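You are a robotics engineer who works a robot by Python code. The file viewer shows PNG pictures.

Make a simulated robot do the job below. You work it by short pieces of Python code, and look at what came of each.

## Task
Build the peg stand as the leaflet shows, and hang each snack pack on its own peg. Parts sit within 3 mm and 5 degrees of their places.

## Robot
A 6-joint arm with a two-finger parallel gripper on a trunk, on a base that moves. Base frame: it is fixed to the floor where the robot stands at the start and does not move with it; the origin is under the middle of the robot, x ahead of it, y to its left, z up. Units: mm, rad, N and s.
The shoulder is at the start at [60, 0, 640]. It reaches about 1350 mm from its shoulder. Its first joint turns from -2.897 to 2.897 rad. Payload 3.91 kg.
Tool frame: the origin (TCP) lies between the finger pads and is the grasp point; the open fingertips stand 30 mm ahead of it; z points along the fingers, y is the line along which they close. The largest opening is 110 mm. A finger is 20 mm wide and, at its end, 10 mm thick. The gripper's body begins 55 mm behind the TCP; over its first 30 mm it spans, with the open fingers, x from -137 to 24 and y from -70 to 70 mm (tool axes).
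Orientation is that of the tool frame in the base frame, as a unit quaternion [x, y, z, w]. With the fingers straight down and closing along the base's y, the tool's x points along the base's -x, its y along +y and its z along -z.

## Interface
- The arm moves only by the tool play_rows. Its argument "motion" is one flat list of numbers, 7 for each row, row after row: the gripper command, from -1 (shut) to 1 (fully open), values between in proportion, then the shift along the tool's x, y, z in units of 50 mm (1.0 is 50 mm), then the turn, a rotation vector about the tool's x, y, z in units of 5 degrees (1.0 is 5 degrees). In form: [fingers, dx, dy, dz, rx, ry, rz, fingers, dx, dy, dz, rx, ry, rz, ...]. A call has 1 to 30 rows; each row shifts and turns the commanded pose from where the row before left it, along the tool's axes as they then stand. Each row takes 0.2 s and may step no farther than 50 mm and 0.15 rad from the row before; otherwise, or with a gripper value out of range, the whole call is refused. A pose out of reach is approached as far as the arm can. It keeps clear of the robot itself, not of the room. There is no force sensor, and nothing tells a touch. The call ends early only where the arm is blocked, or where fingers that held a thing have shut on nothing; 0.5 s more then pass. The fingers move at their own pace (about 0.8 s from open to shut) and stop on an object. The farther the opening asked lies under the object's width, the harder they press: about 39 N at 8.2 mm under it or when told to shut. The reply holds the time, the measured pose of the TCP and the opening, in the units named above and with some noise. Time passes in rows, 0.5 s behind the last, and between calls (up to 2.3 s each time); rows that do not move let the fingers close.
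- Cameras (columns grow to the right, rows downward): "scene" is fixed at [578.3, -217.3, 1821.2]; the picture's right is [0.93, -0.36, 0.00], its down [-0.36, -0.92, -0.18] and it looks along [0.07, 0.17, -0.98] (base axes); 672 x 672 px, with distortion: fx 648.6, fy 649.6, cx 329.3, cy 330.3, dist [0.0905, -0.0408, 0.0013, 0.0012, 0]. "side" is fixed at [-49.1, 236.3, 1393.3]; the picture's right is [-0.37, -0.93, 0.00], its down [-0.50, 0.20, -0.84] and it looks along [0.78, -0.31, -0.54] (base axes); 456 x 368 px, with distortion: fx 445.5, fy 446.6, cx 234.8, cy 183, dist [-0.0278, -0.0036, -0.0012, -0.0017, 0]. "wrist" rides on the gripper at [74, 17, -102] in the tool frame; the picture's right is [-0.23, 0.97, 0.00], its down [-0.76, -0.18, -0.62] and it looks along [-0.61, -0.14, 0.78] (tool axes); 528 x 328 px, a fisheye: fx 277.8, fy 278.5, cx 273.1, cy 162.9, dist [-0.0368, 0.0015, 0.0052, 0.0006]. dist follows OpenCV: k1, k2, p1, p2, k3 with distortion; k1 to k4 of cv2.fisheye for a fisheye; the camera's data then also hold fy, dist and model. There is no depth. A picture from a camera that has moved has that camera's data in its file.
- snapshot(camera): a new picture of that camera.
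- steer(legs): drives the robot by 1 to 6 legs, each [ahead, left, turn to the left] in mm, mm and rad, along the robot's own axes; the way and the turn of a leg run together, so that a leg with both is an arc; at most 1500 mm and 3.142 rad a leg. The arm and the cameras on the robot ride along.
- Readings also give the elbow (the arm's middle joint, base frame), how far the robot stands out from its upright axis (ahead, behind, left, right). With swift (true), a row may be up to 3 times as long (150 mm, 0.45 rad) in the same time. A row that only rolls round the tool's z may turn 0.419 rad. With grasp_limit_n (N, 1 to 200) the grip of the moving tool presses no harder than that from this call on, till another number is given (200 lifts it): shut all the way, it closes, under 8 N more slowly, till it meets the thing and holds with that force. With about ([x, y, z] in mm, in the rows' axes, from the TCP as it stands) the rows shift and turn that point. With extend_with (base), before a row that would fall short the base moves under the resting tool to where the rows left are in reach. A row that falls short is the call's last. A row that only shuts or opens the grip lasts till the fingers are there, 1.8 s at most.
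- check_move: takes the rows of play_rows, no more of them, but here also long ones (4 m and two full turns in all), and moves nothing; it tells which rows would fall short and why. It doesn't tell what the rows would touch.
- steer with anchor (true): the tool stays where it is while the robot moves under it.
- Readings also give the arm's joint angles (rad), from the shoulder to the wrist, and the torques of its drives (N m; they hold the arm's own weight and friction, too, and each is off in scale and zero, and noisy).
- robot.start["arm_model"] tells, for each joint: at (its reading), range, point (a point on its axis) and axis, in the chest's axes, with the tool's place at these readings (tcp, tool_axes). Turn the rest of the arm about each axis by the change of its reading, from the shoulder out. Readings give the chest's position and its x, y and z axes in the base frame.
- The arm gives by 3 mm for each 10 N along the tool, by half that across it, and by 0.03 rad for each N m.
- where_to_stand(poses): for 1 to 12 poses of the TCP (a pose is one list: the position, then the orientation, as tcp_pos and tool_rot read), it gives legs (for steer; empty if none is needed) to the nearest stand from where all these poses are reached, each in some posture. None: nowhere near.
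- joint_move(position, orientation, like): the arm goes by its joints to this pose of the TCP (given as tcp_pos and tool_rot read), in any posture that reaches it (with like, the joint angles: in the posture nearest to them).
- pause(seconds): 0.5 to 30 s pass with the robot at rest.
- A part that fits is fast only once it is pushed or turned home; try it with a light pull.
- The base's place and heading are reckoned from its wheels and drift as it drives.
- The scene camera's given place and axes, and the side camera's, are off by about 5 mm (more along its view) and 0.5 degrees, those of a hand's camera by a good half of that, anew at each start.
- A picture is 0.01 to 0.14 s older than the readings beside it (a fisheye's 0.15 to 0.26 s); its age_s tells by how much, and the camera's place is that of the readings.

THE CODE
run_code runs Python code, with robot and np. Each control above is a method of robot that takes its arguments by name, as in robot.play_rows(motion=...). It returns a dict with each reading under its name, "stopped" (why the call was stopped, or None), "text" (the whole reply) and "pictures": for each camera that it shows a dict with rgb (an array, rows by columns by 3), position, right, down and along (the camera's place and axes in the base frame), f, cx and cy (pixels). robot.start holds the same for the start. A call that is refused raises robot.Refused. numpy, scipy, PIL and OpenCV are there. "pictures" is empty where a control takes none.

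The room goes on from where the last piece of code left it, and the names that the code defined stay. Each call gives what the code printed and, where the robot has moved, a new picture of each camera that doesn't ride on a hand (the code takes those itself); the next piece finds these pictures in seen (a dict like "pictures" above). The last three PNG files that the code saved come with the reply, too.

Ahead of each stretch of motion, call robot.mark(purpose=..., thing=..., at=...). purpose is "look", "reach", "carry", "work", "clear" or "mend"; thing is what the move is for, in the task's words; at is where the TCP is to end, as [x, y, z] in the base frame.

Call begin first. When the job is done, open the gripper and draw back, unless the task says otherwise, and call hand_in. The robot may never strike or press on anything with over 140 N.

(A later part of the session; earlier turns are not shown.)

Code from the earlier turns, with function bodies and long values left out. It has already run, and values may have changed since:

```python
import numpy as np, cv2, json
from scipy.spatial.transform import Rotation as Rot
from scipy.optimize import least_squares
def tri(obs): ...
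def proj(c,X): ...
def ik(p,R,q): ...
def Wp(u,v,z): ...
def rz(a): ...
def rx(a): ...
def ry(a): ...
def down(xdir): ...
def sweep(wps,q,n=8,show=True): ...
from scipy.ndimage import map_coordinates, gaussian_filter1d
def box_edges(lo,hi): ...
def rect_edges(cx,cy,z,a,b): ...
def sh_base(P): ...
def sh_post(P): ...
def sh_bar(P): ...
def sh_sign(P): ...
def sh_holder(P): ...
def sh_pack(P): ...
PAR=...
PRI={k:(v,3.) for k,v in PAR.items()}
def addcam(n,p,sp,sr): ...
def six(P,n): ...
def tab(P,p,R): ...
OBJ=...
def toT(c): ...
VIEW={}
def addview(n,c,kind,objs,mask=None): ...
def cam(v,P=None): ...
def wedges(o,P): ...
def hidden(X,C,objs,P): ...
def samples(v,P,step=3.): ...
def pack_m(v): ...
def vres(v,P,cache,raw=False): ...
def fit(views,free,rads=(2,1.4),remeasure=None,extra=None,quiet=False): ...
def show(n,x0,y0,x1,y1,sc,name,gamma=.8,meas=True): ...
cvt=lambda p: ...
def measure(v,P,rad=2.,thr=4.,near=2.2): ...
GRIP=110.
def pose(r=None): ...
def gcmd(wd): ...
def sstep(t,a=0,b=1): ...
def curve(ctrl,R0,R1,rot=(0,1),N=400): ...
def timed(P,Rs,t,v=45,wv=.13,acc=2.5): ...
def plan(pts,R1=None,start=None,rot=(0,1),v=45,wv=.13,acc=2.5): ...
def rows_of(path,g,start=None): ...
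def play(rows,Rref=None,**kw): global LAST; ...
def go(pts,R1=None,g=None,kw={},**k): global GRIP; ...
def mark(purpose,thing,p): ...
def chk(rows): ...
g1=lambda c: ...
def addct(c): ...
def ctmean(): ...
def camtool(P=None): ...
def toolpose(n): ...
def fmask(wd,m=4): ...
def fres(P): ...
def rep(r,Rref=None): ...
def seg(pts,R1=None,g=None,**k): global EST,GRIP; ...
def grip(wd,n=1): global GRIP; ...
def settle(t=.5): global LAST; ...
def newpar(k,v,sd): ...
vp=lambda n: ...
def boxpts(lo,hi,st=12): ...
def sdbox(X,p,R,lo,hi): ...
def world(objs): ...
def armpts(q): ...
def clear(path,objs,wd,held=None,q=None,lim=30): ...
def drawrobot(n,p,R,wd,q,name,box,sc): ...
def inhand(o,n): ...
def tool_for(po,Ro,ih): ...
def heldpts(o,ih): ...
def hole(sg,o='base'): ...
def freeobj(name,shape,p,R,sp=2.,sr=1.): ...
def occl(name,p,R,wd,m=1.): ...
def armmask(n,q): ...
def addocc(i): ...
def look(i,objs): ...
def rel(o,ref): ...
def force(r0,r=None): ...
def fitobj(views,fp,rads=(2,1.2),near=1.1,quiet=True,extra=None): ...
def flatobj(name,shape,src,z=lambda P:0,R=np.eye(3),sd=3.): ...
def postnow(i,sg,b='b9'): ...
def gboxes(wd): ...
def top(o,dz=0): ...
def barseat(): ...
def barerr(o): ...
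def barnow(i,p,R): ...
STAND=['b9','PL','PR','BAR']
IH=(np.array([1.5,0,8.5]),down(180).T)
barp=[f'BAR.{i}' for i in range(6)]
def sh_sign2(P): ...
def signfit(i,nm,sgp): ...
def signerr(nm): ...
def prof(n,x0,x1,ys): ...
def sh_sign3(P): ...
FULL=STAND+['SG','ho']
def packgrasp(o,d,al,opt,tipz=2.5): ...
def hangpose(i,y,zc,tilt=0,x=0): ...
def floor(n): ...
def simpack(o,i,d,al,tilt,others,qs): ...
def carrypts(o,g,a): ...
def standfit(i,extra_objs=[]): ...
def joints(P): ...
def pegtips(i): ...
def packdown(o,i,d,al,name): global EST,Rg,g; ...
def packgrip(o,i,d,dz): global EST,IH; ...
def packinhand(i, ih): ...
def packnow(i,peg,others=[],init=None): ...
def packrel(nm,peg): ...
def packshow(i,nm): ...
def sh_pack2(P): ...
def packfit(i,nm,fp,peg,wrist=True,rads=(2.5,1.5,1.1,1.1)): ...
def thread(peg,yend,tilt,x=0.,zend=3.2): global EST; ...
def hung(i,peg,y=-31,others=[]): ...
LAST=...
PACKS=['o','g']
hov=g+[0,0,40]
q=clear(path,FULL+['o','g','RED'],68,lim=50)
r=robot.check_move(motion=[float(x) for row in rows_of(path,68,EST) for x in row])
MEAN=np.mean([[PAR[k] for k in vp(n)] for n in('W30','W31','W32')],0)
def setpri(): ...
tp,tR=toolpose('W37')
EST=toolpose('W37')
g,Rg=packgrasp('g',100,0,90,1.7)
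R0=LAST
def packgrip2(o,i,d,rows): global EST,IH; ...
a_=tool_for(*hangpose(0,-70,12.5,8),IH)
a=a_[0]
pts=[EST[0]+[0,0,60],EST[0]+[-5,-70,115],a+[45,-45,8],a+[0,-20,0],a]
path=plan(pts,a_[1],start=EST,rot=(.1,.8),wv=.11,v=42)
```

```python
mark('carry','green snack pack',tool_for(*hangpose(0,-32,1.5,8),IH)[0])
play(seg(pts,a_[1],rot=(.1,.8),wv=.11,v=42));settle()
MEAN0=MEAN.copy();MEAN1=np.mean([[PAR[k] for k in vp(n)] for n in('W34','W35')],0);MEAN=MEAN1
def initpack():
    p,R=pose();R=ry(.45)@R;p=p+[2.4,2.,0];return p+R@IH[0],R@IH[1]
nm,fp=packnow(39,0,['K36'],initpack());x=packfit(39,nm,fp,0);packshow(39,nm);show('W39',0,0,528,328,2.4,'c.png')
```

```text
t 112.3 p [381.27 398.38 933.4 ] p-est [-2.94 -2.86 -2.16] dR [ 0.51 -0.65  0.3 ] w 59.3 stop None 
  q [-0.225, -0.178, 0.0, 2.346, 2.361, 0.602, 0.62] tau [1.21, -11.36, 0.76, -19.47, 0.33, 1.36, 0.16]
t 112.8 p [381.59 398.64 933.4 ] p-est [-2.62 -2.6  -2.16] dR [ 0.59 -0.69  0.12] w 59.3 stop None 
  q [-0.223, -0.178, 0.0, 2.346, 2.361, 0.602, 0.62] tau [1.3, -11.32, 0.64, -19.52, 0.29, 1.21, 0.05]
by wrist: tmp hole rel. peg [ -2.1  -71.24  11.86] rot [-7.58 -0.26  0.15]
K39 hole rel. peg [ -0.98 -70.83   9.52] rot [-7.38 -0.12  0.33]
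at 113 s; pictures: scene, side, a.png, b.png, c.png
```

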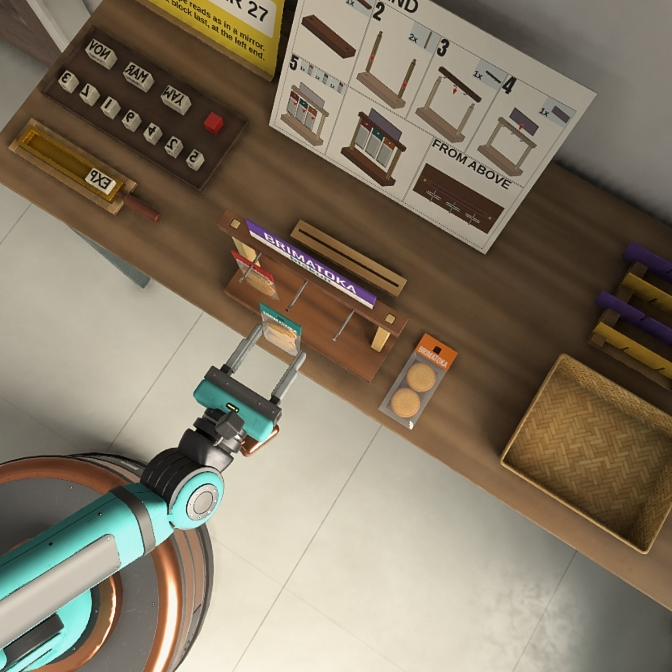

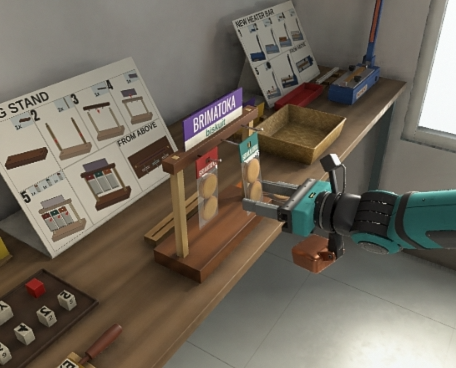

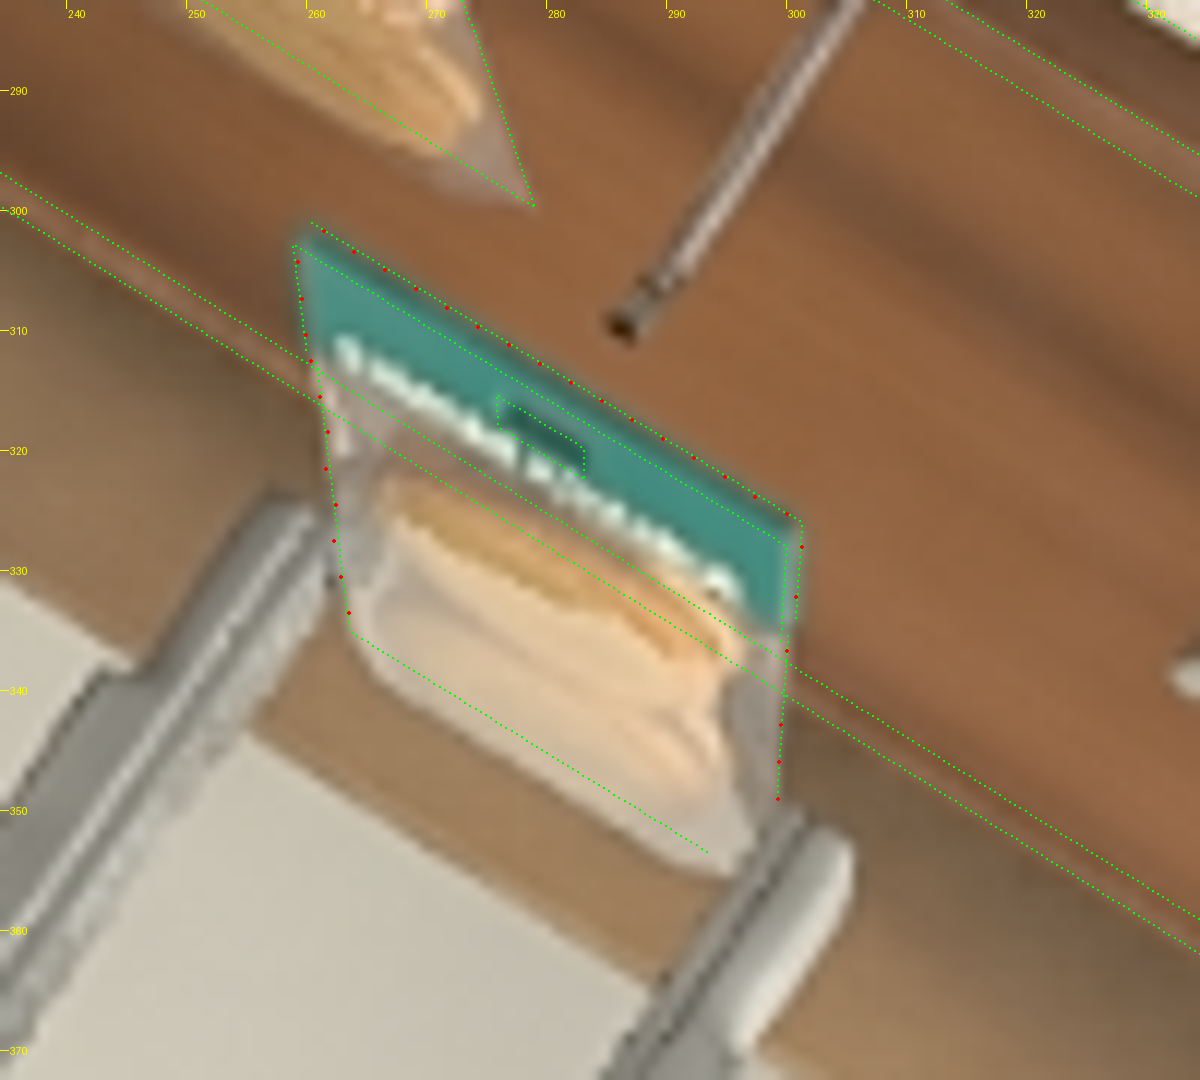

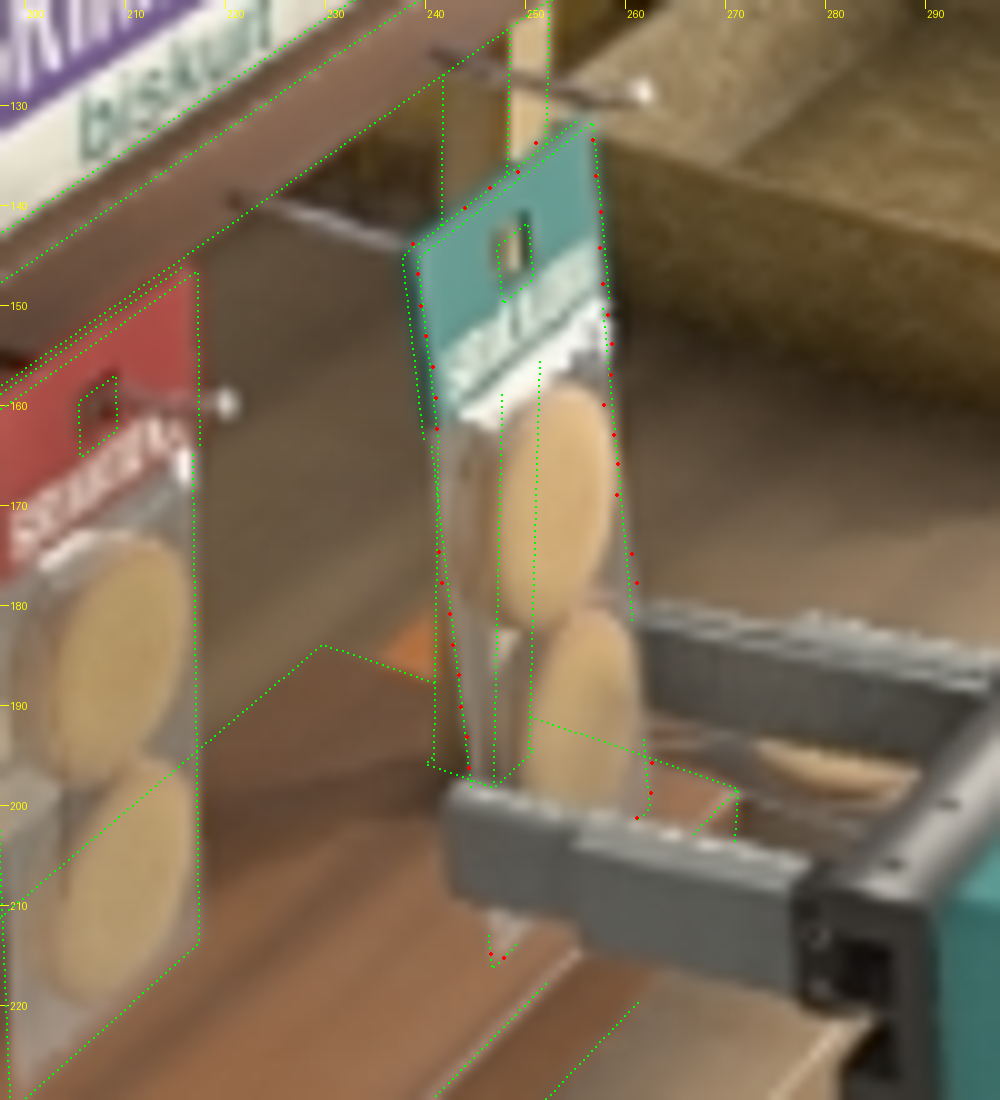

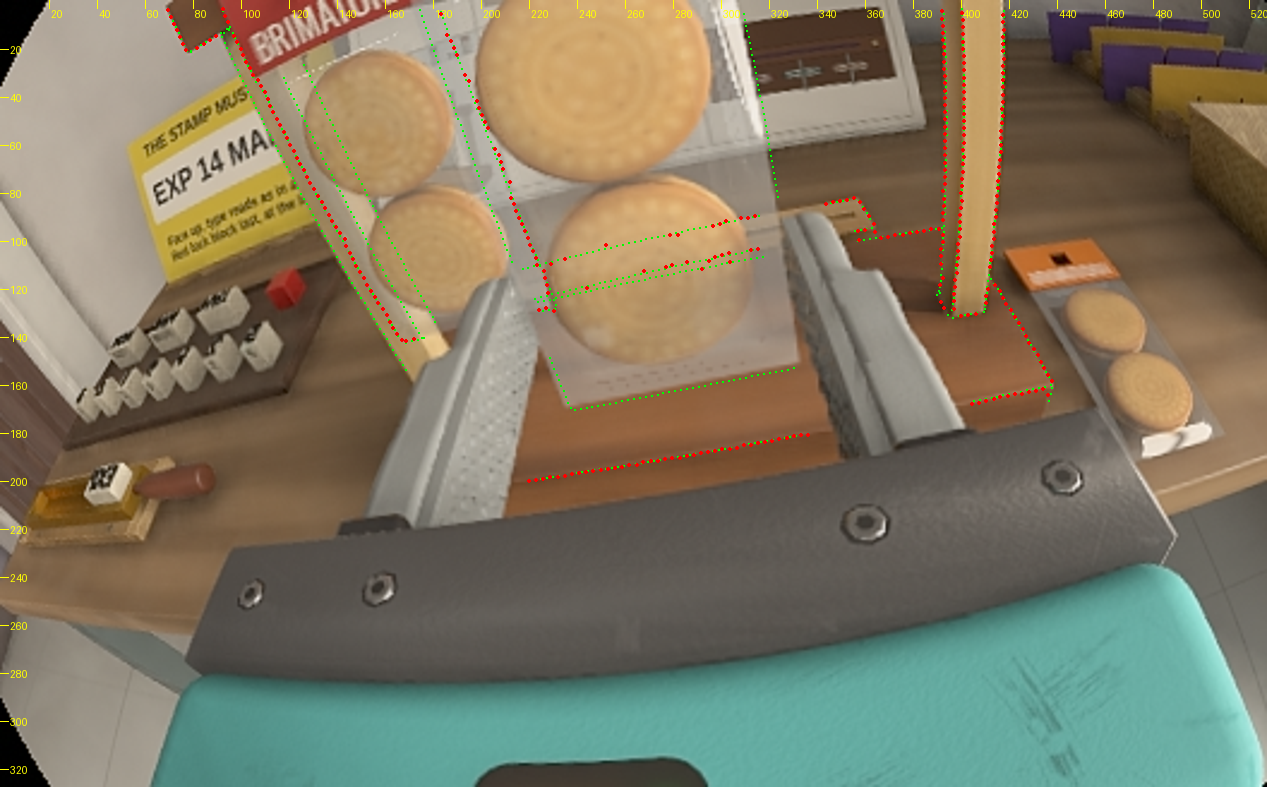

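```python
PAR['K39.2']+=1.6;fitobj(['S39','D39'],fp,rads=(1.,1.,1.),near=.6);x=packrel(nm,0)
p1,R1=OBJ['K39'][1](PAR);p2,R2=OBJ['tmp'][1](PAR)
assert np.abs(p1-p2).max()<2.6
EST=tool_for(.7*p1+.3*p2,Rot.from_matrix([R1,R2]).mean().as_matrix(),IH);R0=LAST
rows=thread(0,-32.3,8,zend=2.3)
mark('carry','green snack pack',EST[0])
play(rows);settle()
nm,fp=packnow(40,0,['K36']);x=packfit(40,nm,fp,0);packshow(40,nm);show('W40',0,0,528,328,2.4,'c.png')
```

```text
K39 hole rel. peg [ -0.97 -70.83   9.53] rot [-7.38 -0.11  0.33]
every row is in reach
t 115.5 p [381.55 437.06 925.7 ] p-est [-2.88 -1.91  0.21] dR [ 0.61 -0.64 -0.32] w 59.3 stop None 
  q [-0.26, -0.11, 0.0, 2.3, 2.449, 0.593, 0.546] tau [-0.16, -15.67, 0.61, -19.25, 0.31, 1.44, 0.06]
t 116.0 p [381.63 437.   925.4 ] p-est [-2.8  -1.97 -0.09] dR [ 0.43 -0.68 -0.4 ] w 59.3 stop None 
  q [-0.26, -0.11, 0.0, 2.3, 2.449, 0.593, 0.545] tau [0.44, -15.54, 1.0, -18.73, 0.37, 1.32, 0.09]
by wrist: tmp hole rel. peg [ -1.26 -33.58   3.8 ] rot [-7.75 -0.13 -0.35]
K40 hole rel. peg [ -0.16 -33.12   0.74] rot [-7.47 -0.12 -0.37]
at 116 s; pictures: scene, side, a.png, b.png, c.png
```

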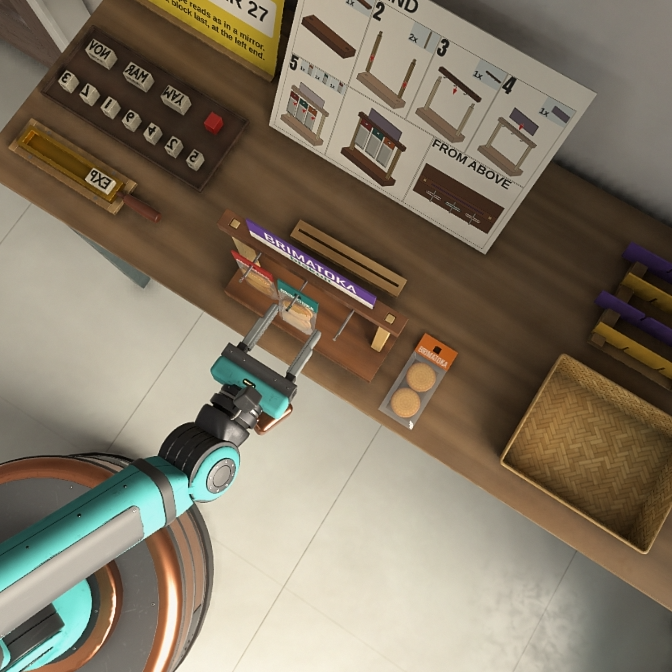

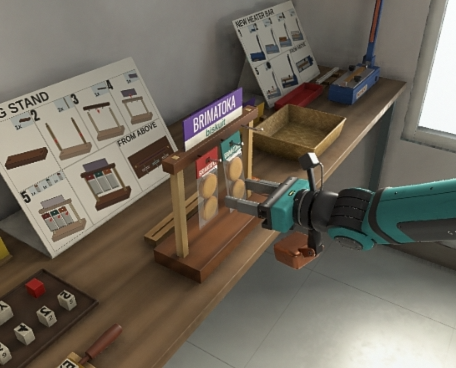

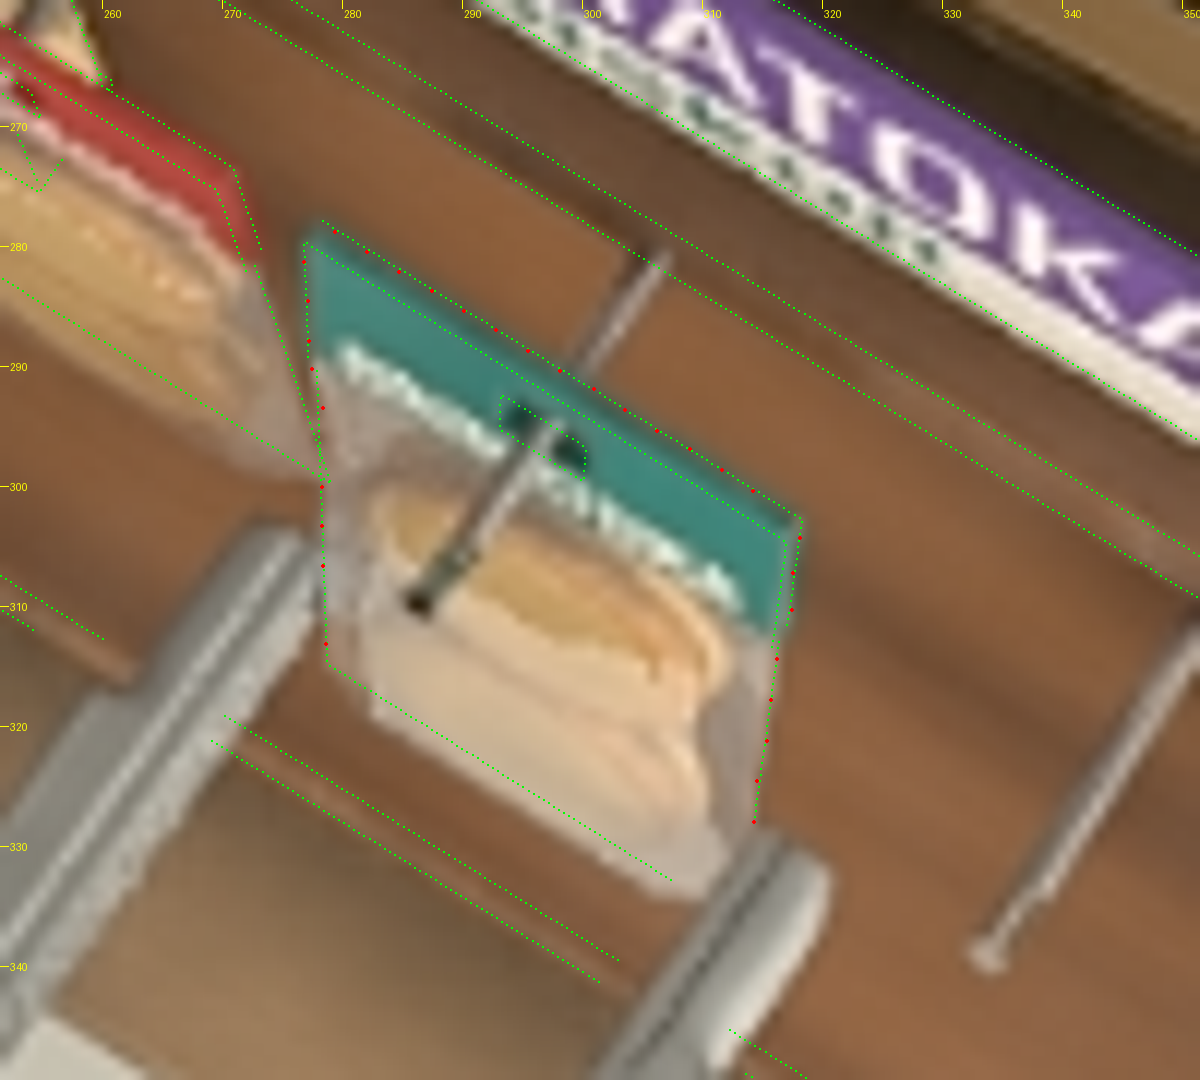

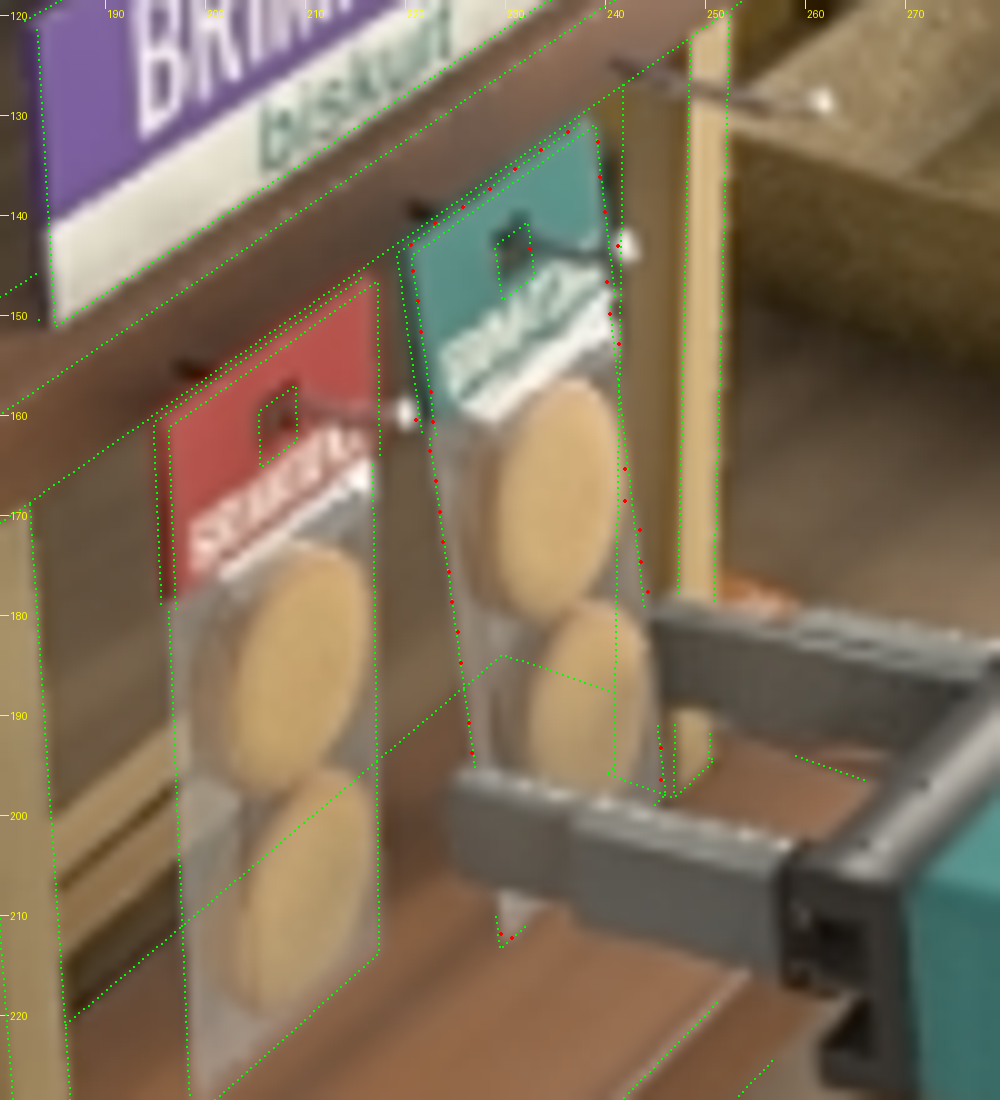

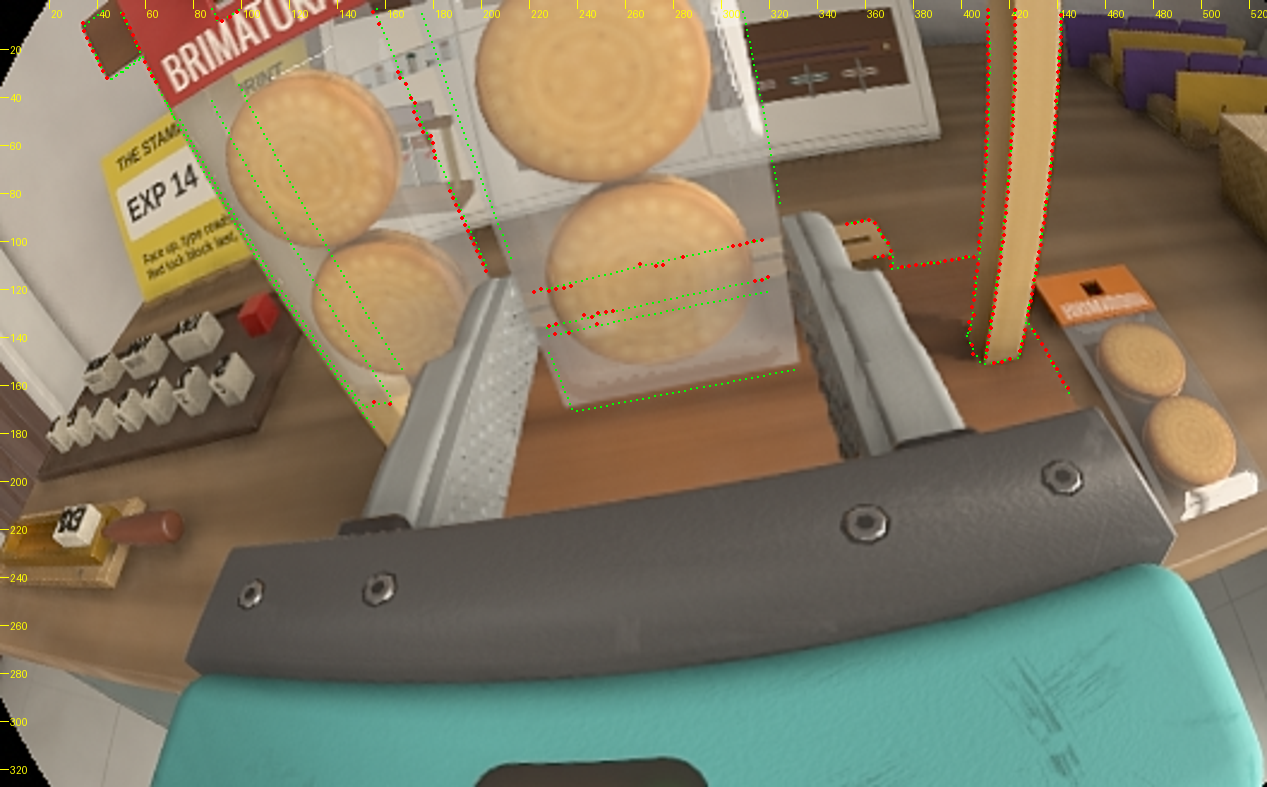

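```python
back=EST[0]+[0,-28,0]
mark('clear','green snack pack',back)
play(seg([EST[0]+[.2,.8,-.3]],v=3,acc=1)+grip(0)+grip(68)+seg([back],v=14,acc=1.5))
nm=hung(41,0,-32,['K36']);packshow(41,nm)
OBJ['GRN']=(sh_pack,OBJ['K41'][1]);PACKS=['o'];MEAN=MEAN0
g,Rg=packgrasp('o',100,6,90,1.4);hov=g+[0,0,40]
pts=[EST[0]+[20,-35,10],np.array([520,370,960]),hov+[0,-20,55],hov]
path=plan(pts,Rg,start=EST,rot=(.08,.95),wv=.12)
q=clear(path,FULL+['o','GRN','RED'],68,lim=50);clear(plan([g],Rg,start=(hov,Rg)),FULL+['GRN','RED'],68,q=q,lim=50)
r=robot.check_move(motion=[float(x) for row in rows_of(path,68,EST) for x in row]);print(r['text'])
```

```text
t 118.0 p [380.86 409.32 925.7 ] p-est [-3.58 -1.65  0.21] dR [ 0.53 -0.61 -0.14] w 68.2 stop None 
  q [-0.236, -0.155, 0.0, 2.342, 2.409, 0.602, 0.578] tau [1.15, -13.32, 1.65, -18.71, 0.26, 1.13, 0.18]
K41 hole rel. peg [ -0.25 -33.33   0.03] rot [ 1.03  0.56 -0.38]
rows 15 margin 0.23 step 0.31 [-0.1   0.25  0.    1.64  0.07  1.16  2.59] [((20.9, 1.0), ('f-', 'b90')), ((28.6, 1.0), ('f+', 'o0')), ((28.7, 1.0), ('f-', 'o0')), ((31.6, 1.0), ('body', 'PR0')), ((34.7, 1.0), ('neck', 'BAR0')), ((35.0, 1.0), ('wrist', 'BAR0')), ((35.9, 0.74), ('cam', 'BAR0')), ((39.1, 1.0), ('F-', 'b90')), ((39.1, 1.0), ('f+', 'table')), ((39.7, 1.0), ('f-', 'table')), ((40.8, 0.05), ('f-', 'GRN0')), ((41.9, 0.05), ('f+', 'GRN0')), ((42.1, 0.05), ('f-', 'RED0')), ((42.8, 1.0), ('F-', 'PR0'))]
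rows 3 margin 0.41 step 0.04 [-0.1   0.27  0.    1.69  0.07  1.09  2.59] [((-0.9, 1.0), ('f+', 'table')), ((-0.3, 1.0), ('f-', 'table')), ((11.4, 1.0), ('F-', 'b90')), ((18.2, 0.41), ('f-', 'b90')), ((25.8, 1.0), ('F+', 'table')), ((26.4, 1.0), ('F-', 'table')), ((31.7, 0.59), ('body', 'PR0')), ((35.0, 0.23), ('wrist', 'BAR0')), ((35.3, 0.23), ('neck', 'BAR0')), ((38.1, 0.92), ('fore', 'BAR0')), ((42.8, 0.23), ('F-', 'PR0')), ((44.6, 0.23), ('neck', 'PR0')), ((45.6, 0.23), ('f-', 'PR0')), ((47.5, 0.59), ('wrist', 'PR0'))]
every row is in reach
at 119 s; pictures: scene, side, a.png, b.png
```

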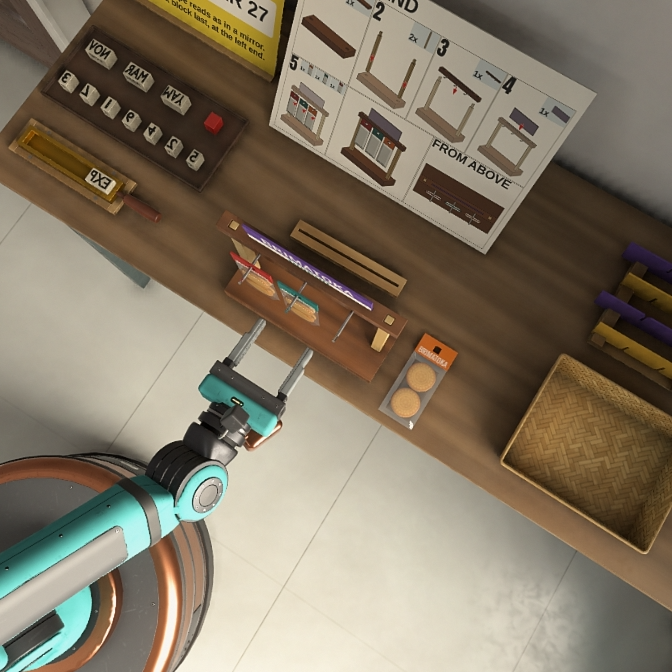

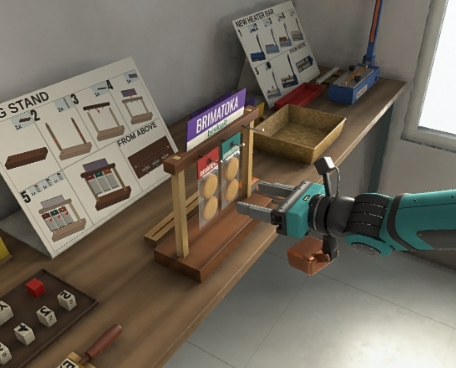

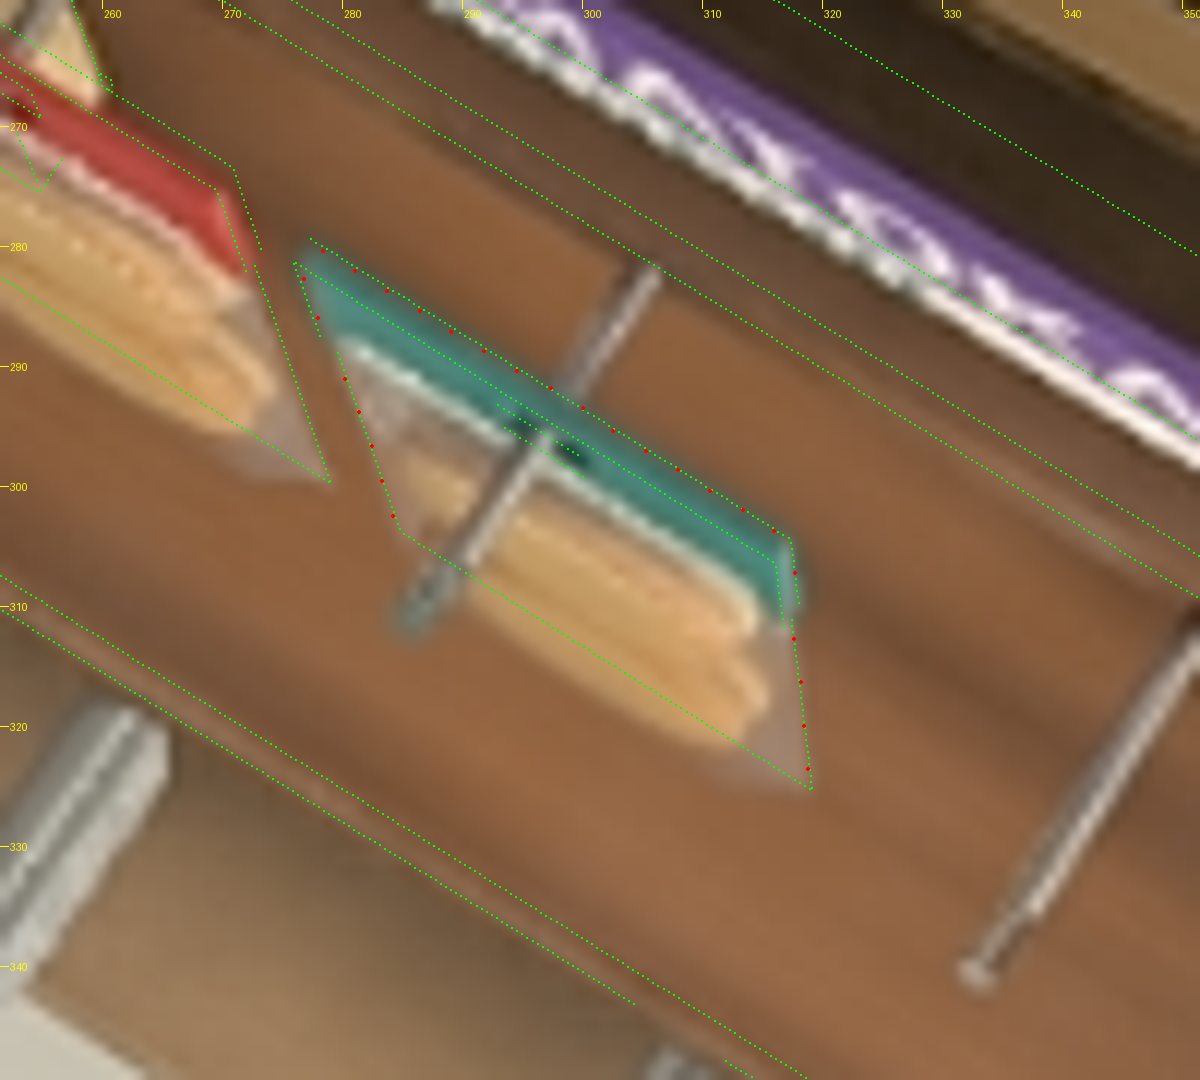

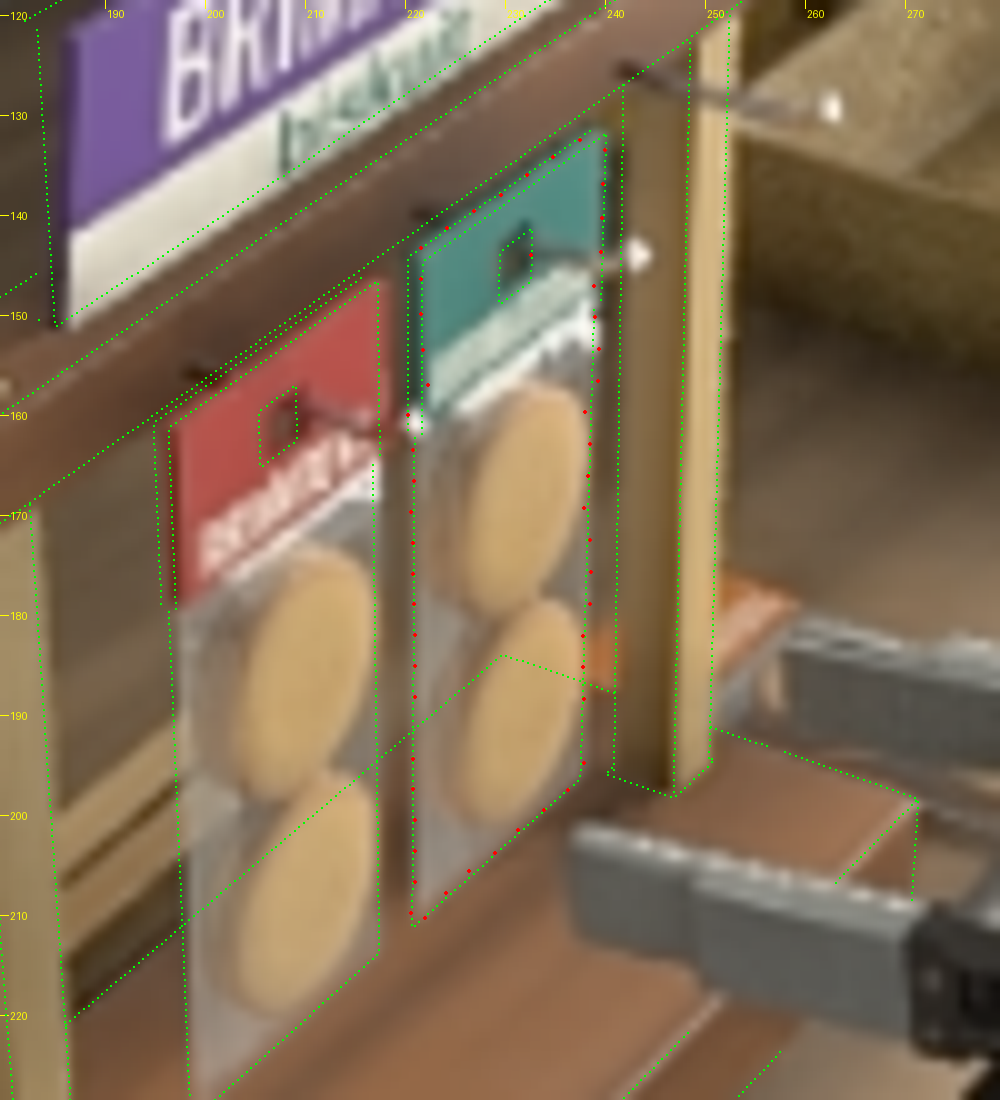

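```python
settle(1.5)
look(42,STAND+['SG','K36','K41'])
for k in barp[3:5]:PRI[k]=(0,1.5)
for k in barp[:3]:PRI[k]=(0,5)
for k in range(6):PRI[f'SG.{k}']=(0,10)
PAR['BAR.1']-=2;PAR['BAR.3']+=.6;PAR['PL.3']+=.55;PAR['PR.3']+=.55;PAR['SG.1']-=6.5;PAR['SG.3']+=4.5
standfit(42,['K36','K41'])
show('S42',205,200,420,390,6,'a.png');show('D42',150,80,280,270,6,'b.png')
print(np.abs(VIEW['S42']['c']['rgb']-VIEW['S41']['c']['rgb'])[290:340,360:410].mean())
```

```text
t 120.7 p [380.94 409.26 925.9 ] p-est [-3.5  -1.71  0.41] dR [ 0.43 -0.68 -0.4 ] w 68.2 stop None 
  q [-0.236, -0.155, 0.0, 2.342, 2.409, 0.602, 0.578] tau [0.17, -12.45, 1.29, -19.16, 0.26, 1.29, 0.11]
base [np.float64(384.36), np.float64(511.88), np.float64(-0.48)]
PL [-114.77    0.3     8.97] [ 0.58 -0.    0.48]
PR [114.96  -0.32   8.83] [ 0.24  0.07 -0.04]
BAR [  0.25  -1.36 217.99] [ 2.1  -0.07  0.1 ]
SG [  0.36  -7.33 290.66] [5.56 0.35 0.25]
0.6031666666666666
at 121 s; pictures: scene, side, a.png, b.png
```

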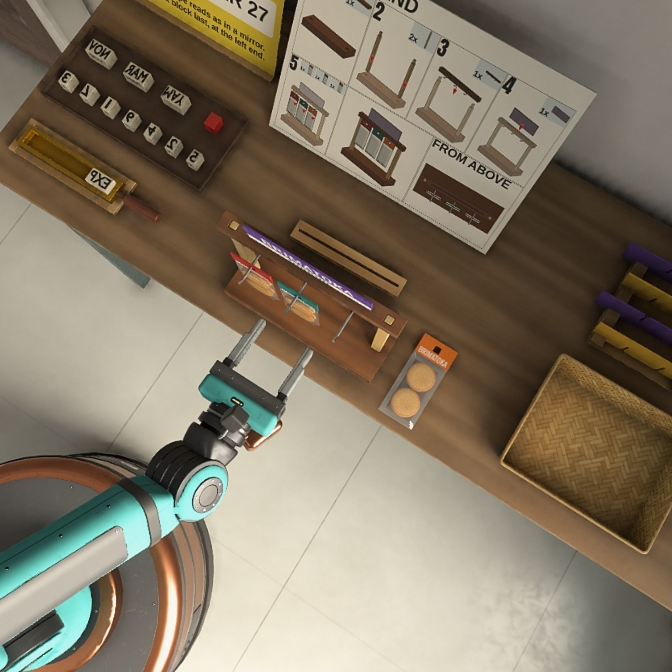

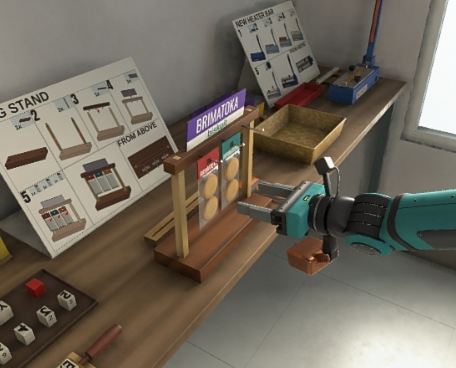

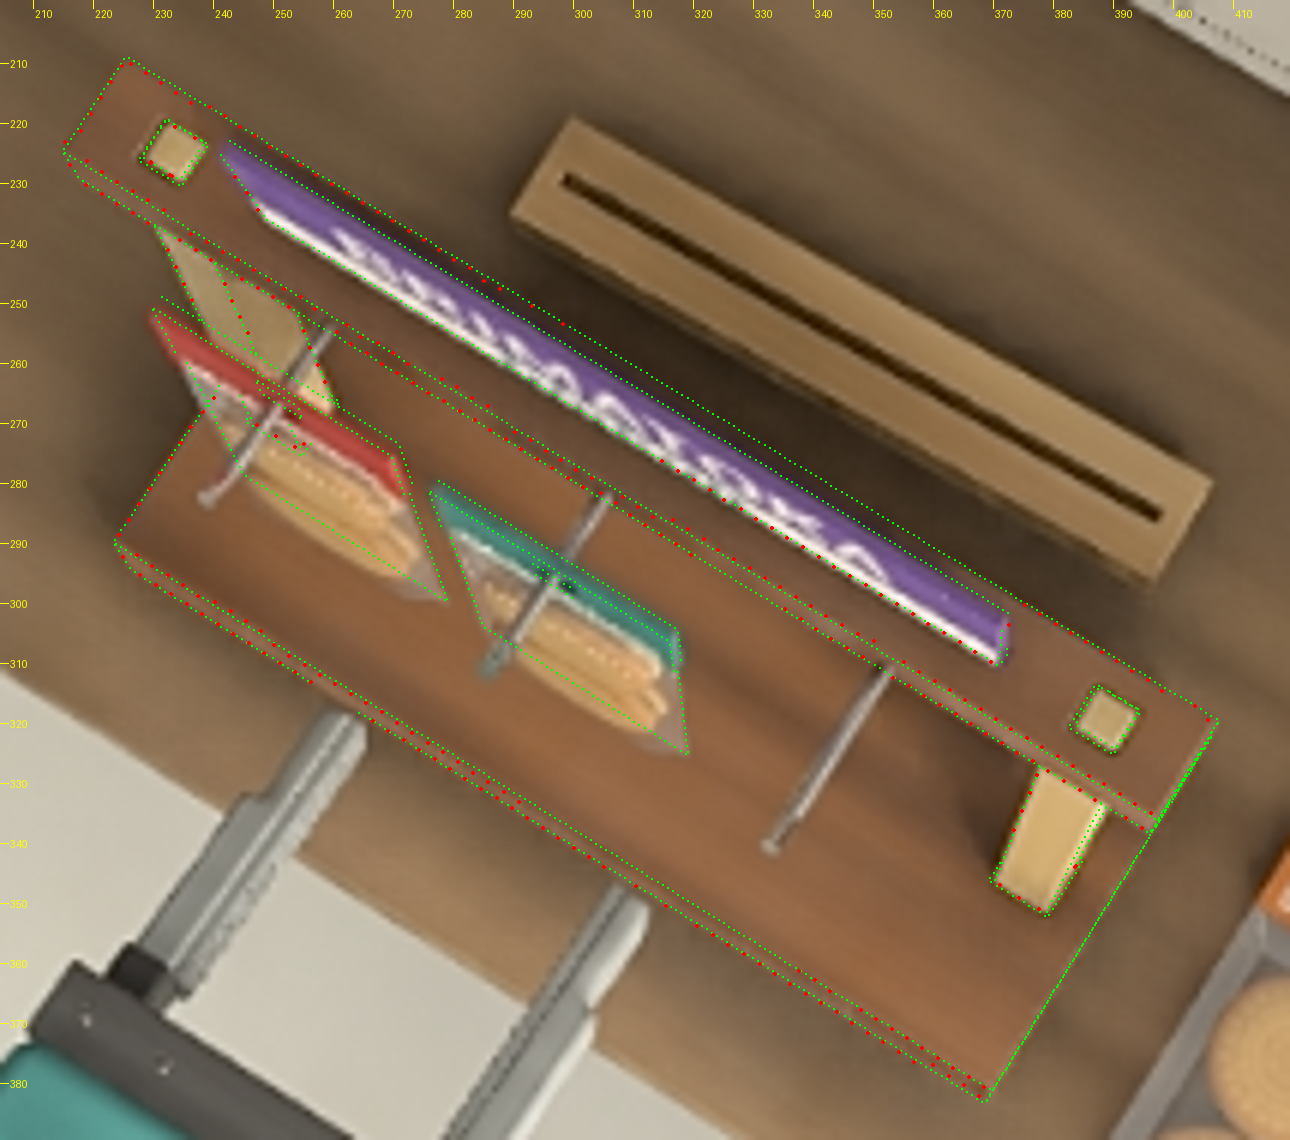

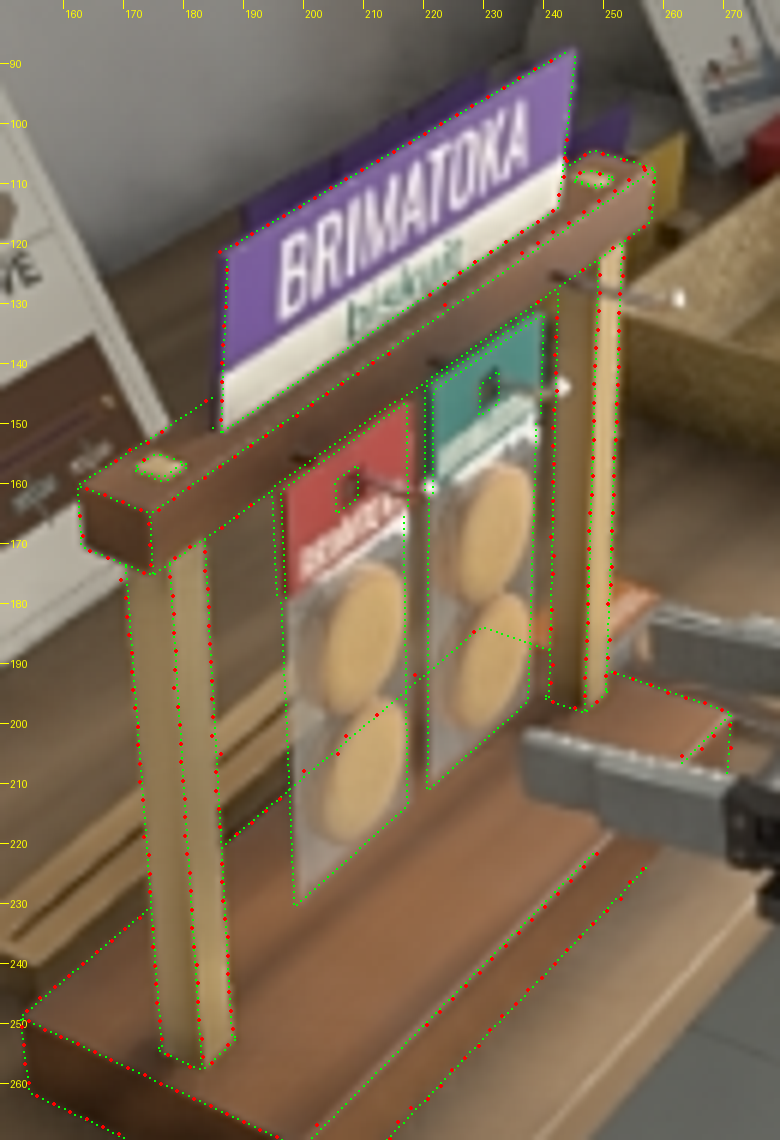

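```python
def shift(n0,n1,X,rad=4):
    c=cam(n0);uv=proj(c,X)[0];gx,gy=np.meshgrid(np.arange(-rad,rad+.01,.5),np.arange(-rad,rad+.01,.5));wt=np.exp(-(gx**2+gy**2)/(rad*.6)**2)[...,None]
    def sm(n,d):
        im=VIEW[n]['c']['rgb'];u0,v0=int(uv[0])-20,int(uv[1])-20
        return np.stack([map_coordinates(im[v0:v0+40,u0:u0+40,k],[gy+uv[1]+d[1]-v0,gx+uv[0]+d[0]-u0],order=3) for k in range(3)],-1)
    A=sm(n0,(0,0));best=None
    for d0 in[(0,0),proj(c,X+[0,-2,-.5])[0]-uv,proj(c,X+[0,-4,-1])[0]-uv]:
        so=least_squares(lambda d:((sm(n1,d)-A)*wt).ravel(),np.array(d0)+.01,diff_step=None,x_scale=1.)
        if best is None or so.cost<best.cost:best=so
    return uv+best.x
pb29=OBJ['b9'][1](PAR);pb29=(pb29[0]+pb29[1]@[.0,.46,218.11],pb29[1]@rz(.04))
def barmove(i,pts):
    out=[]
    for x in pts:
        X=pb29[0]+pb29[1]@x;Y,r_=tri([(cam(k+'29'),shift(k+'29',f'{k}{i}',X)) for k in'SD']);print(x,Y-X,np.round(r_,2));out.append(Y-X)
    return out
dd=barmove(42,[(-114.8,0,20),(114.8,0,20),(70,-57.9,10.4)])
mark('reach','orange snack pack',g)
play(seg(pts,Rg,g=68,rot=(.08,.95),wv=.12));settle()
look(43,STAND+['SG','ho']+PACKS)
fit(['W43'],vp('W43'),rads=(5,3,1.5));tp,tR=toolpose('W43');print(tp-EST[0],np.degrees(Rot.from_matrix(tR@EST[1].T).as_rotvec()),np.array([PAR[k] for k in vp('W43')]))
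show('W43',0,0,528,328,2.6,'a.png')
```

```text
(-114.8, 0, 20) [-0.47 -2.22  0.64] [0.28 0.28]
(114.8, 0, 20) [-0.1  -1.88 -0.04] [0.21 0.21]
(70, -57.9, 10.4) [-0.25 -2.24 -1.27] [0.23 0.23]
t 124.2 p [579.98 451.52 875.4 ] p-est [-1.35 -3.21  4.06] dR [ 0.11 -0.63 -0.14] w 68.2 stop None 
  q [-0.103, 0.23, 0.0, 1.653, 0.054, 1.159, 2.602] tau [0.81, -35.2, 0.21, -19.7, 0.03, 0.01, 0.19]
t 124.7 p [580.18 451.62 875.  ] p-est [-1.15 -3.11  3.66] dR [ 0.11 -0.63 -0.14] w 68.2 stop None 
  q [-0.103, 0.232, 0.0, 1.653, 0.056, 1.157, 2.602] tau [0.21, -36.49, 1.18, -19.93, -0.03, 0.1, 0.08]
{'W43': (412, 0.25)}

[ 0.32 -2.96  0.08] [-0.16  0.29 -0.39] [ 2.98  0.83 -2.65 -0.23  0.84 -0.24]
at 125 s; pictures: scene, side, a.png
```

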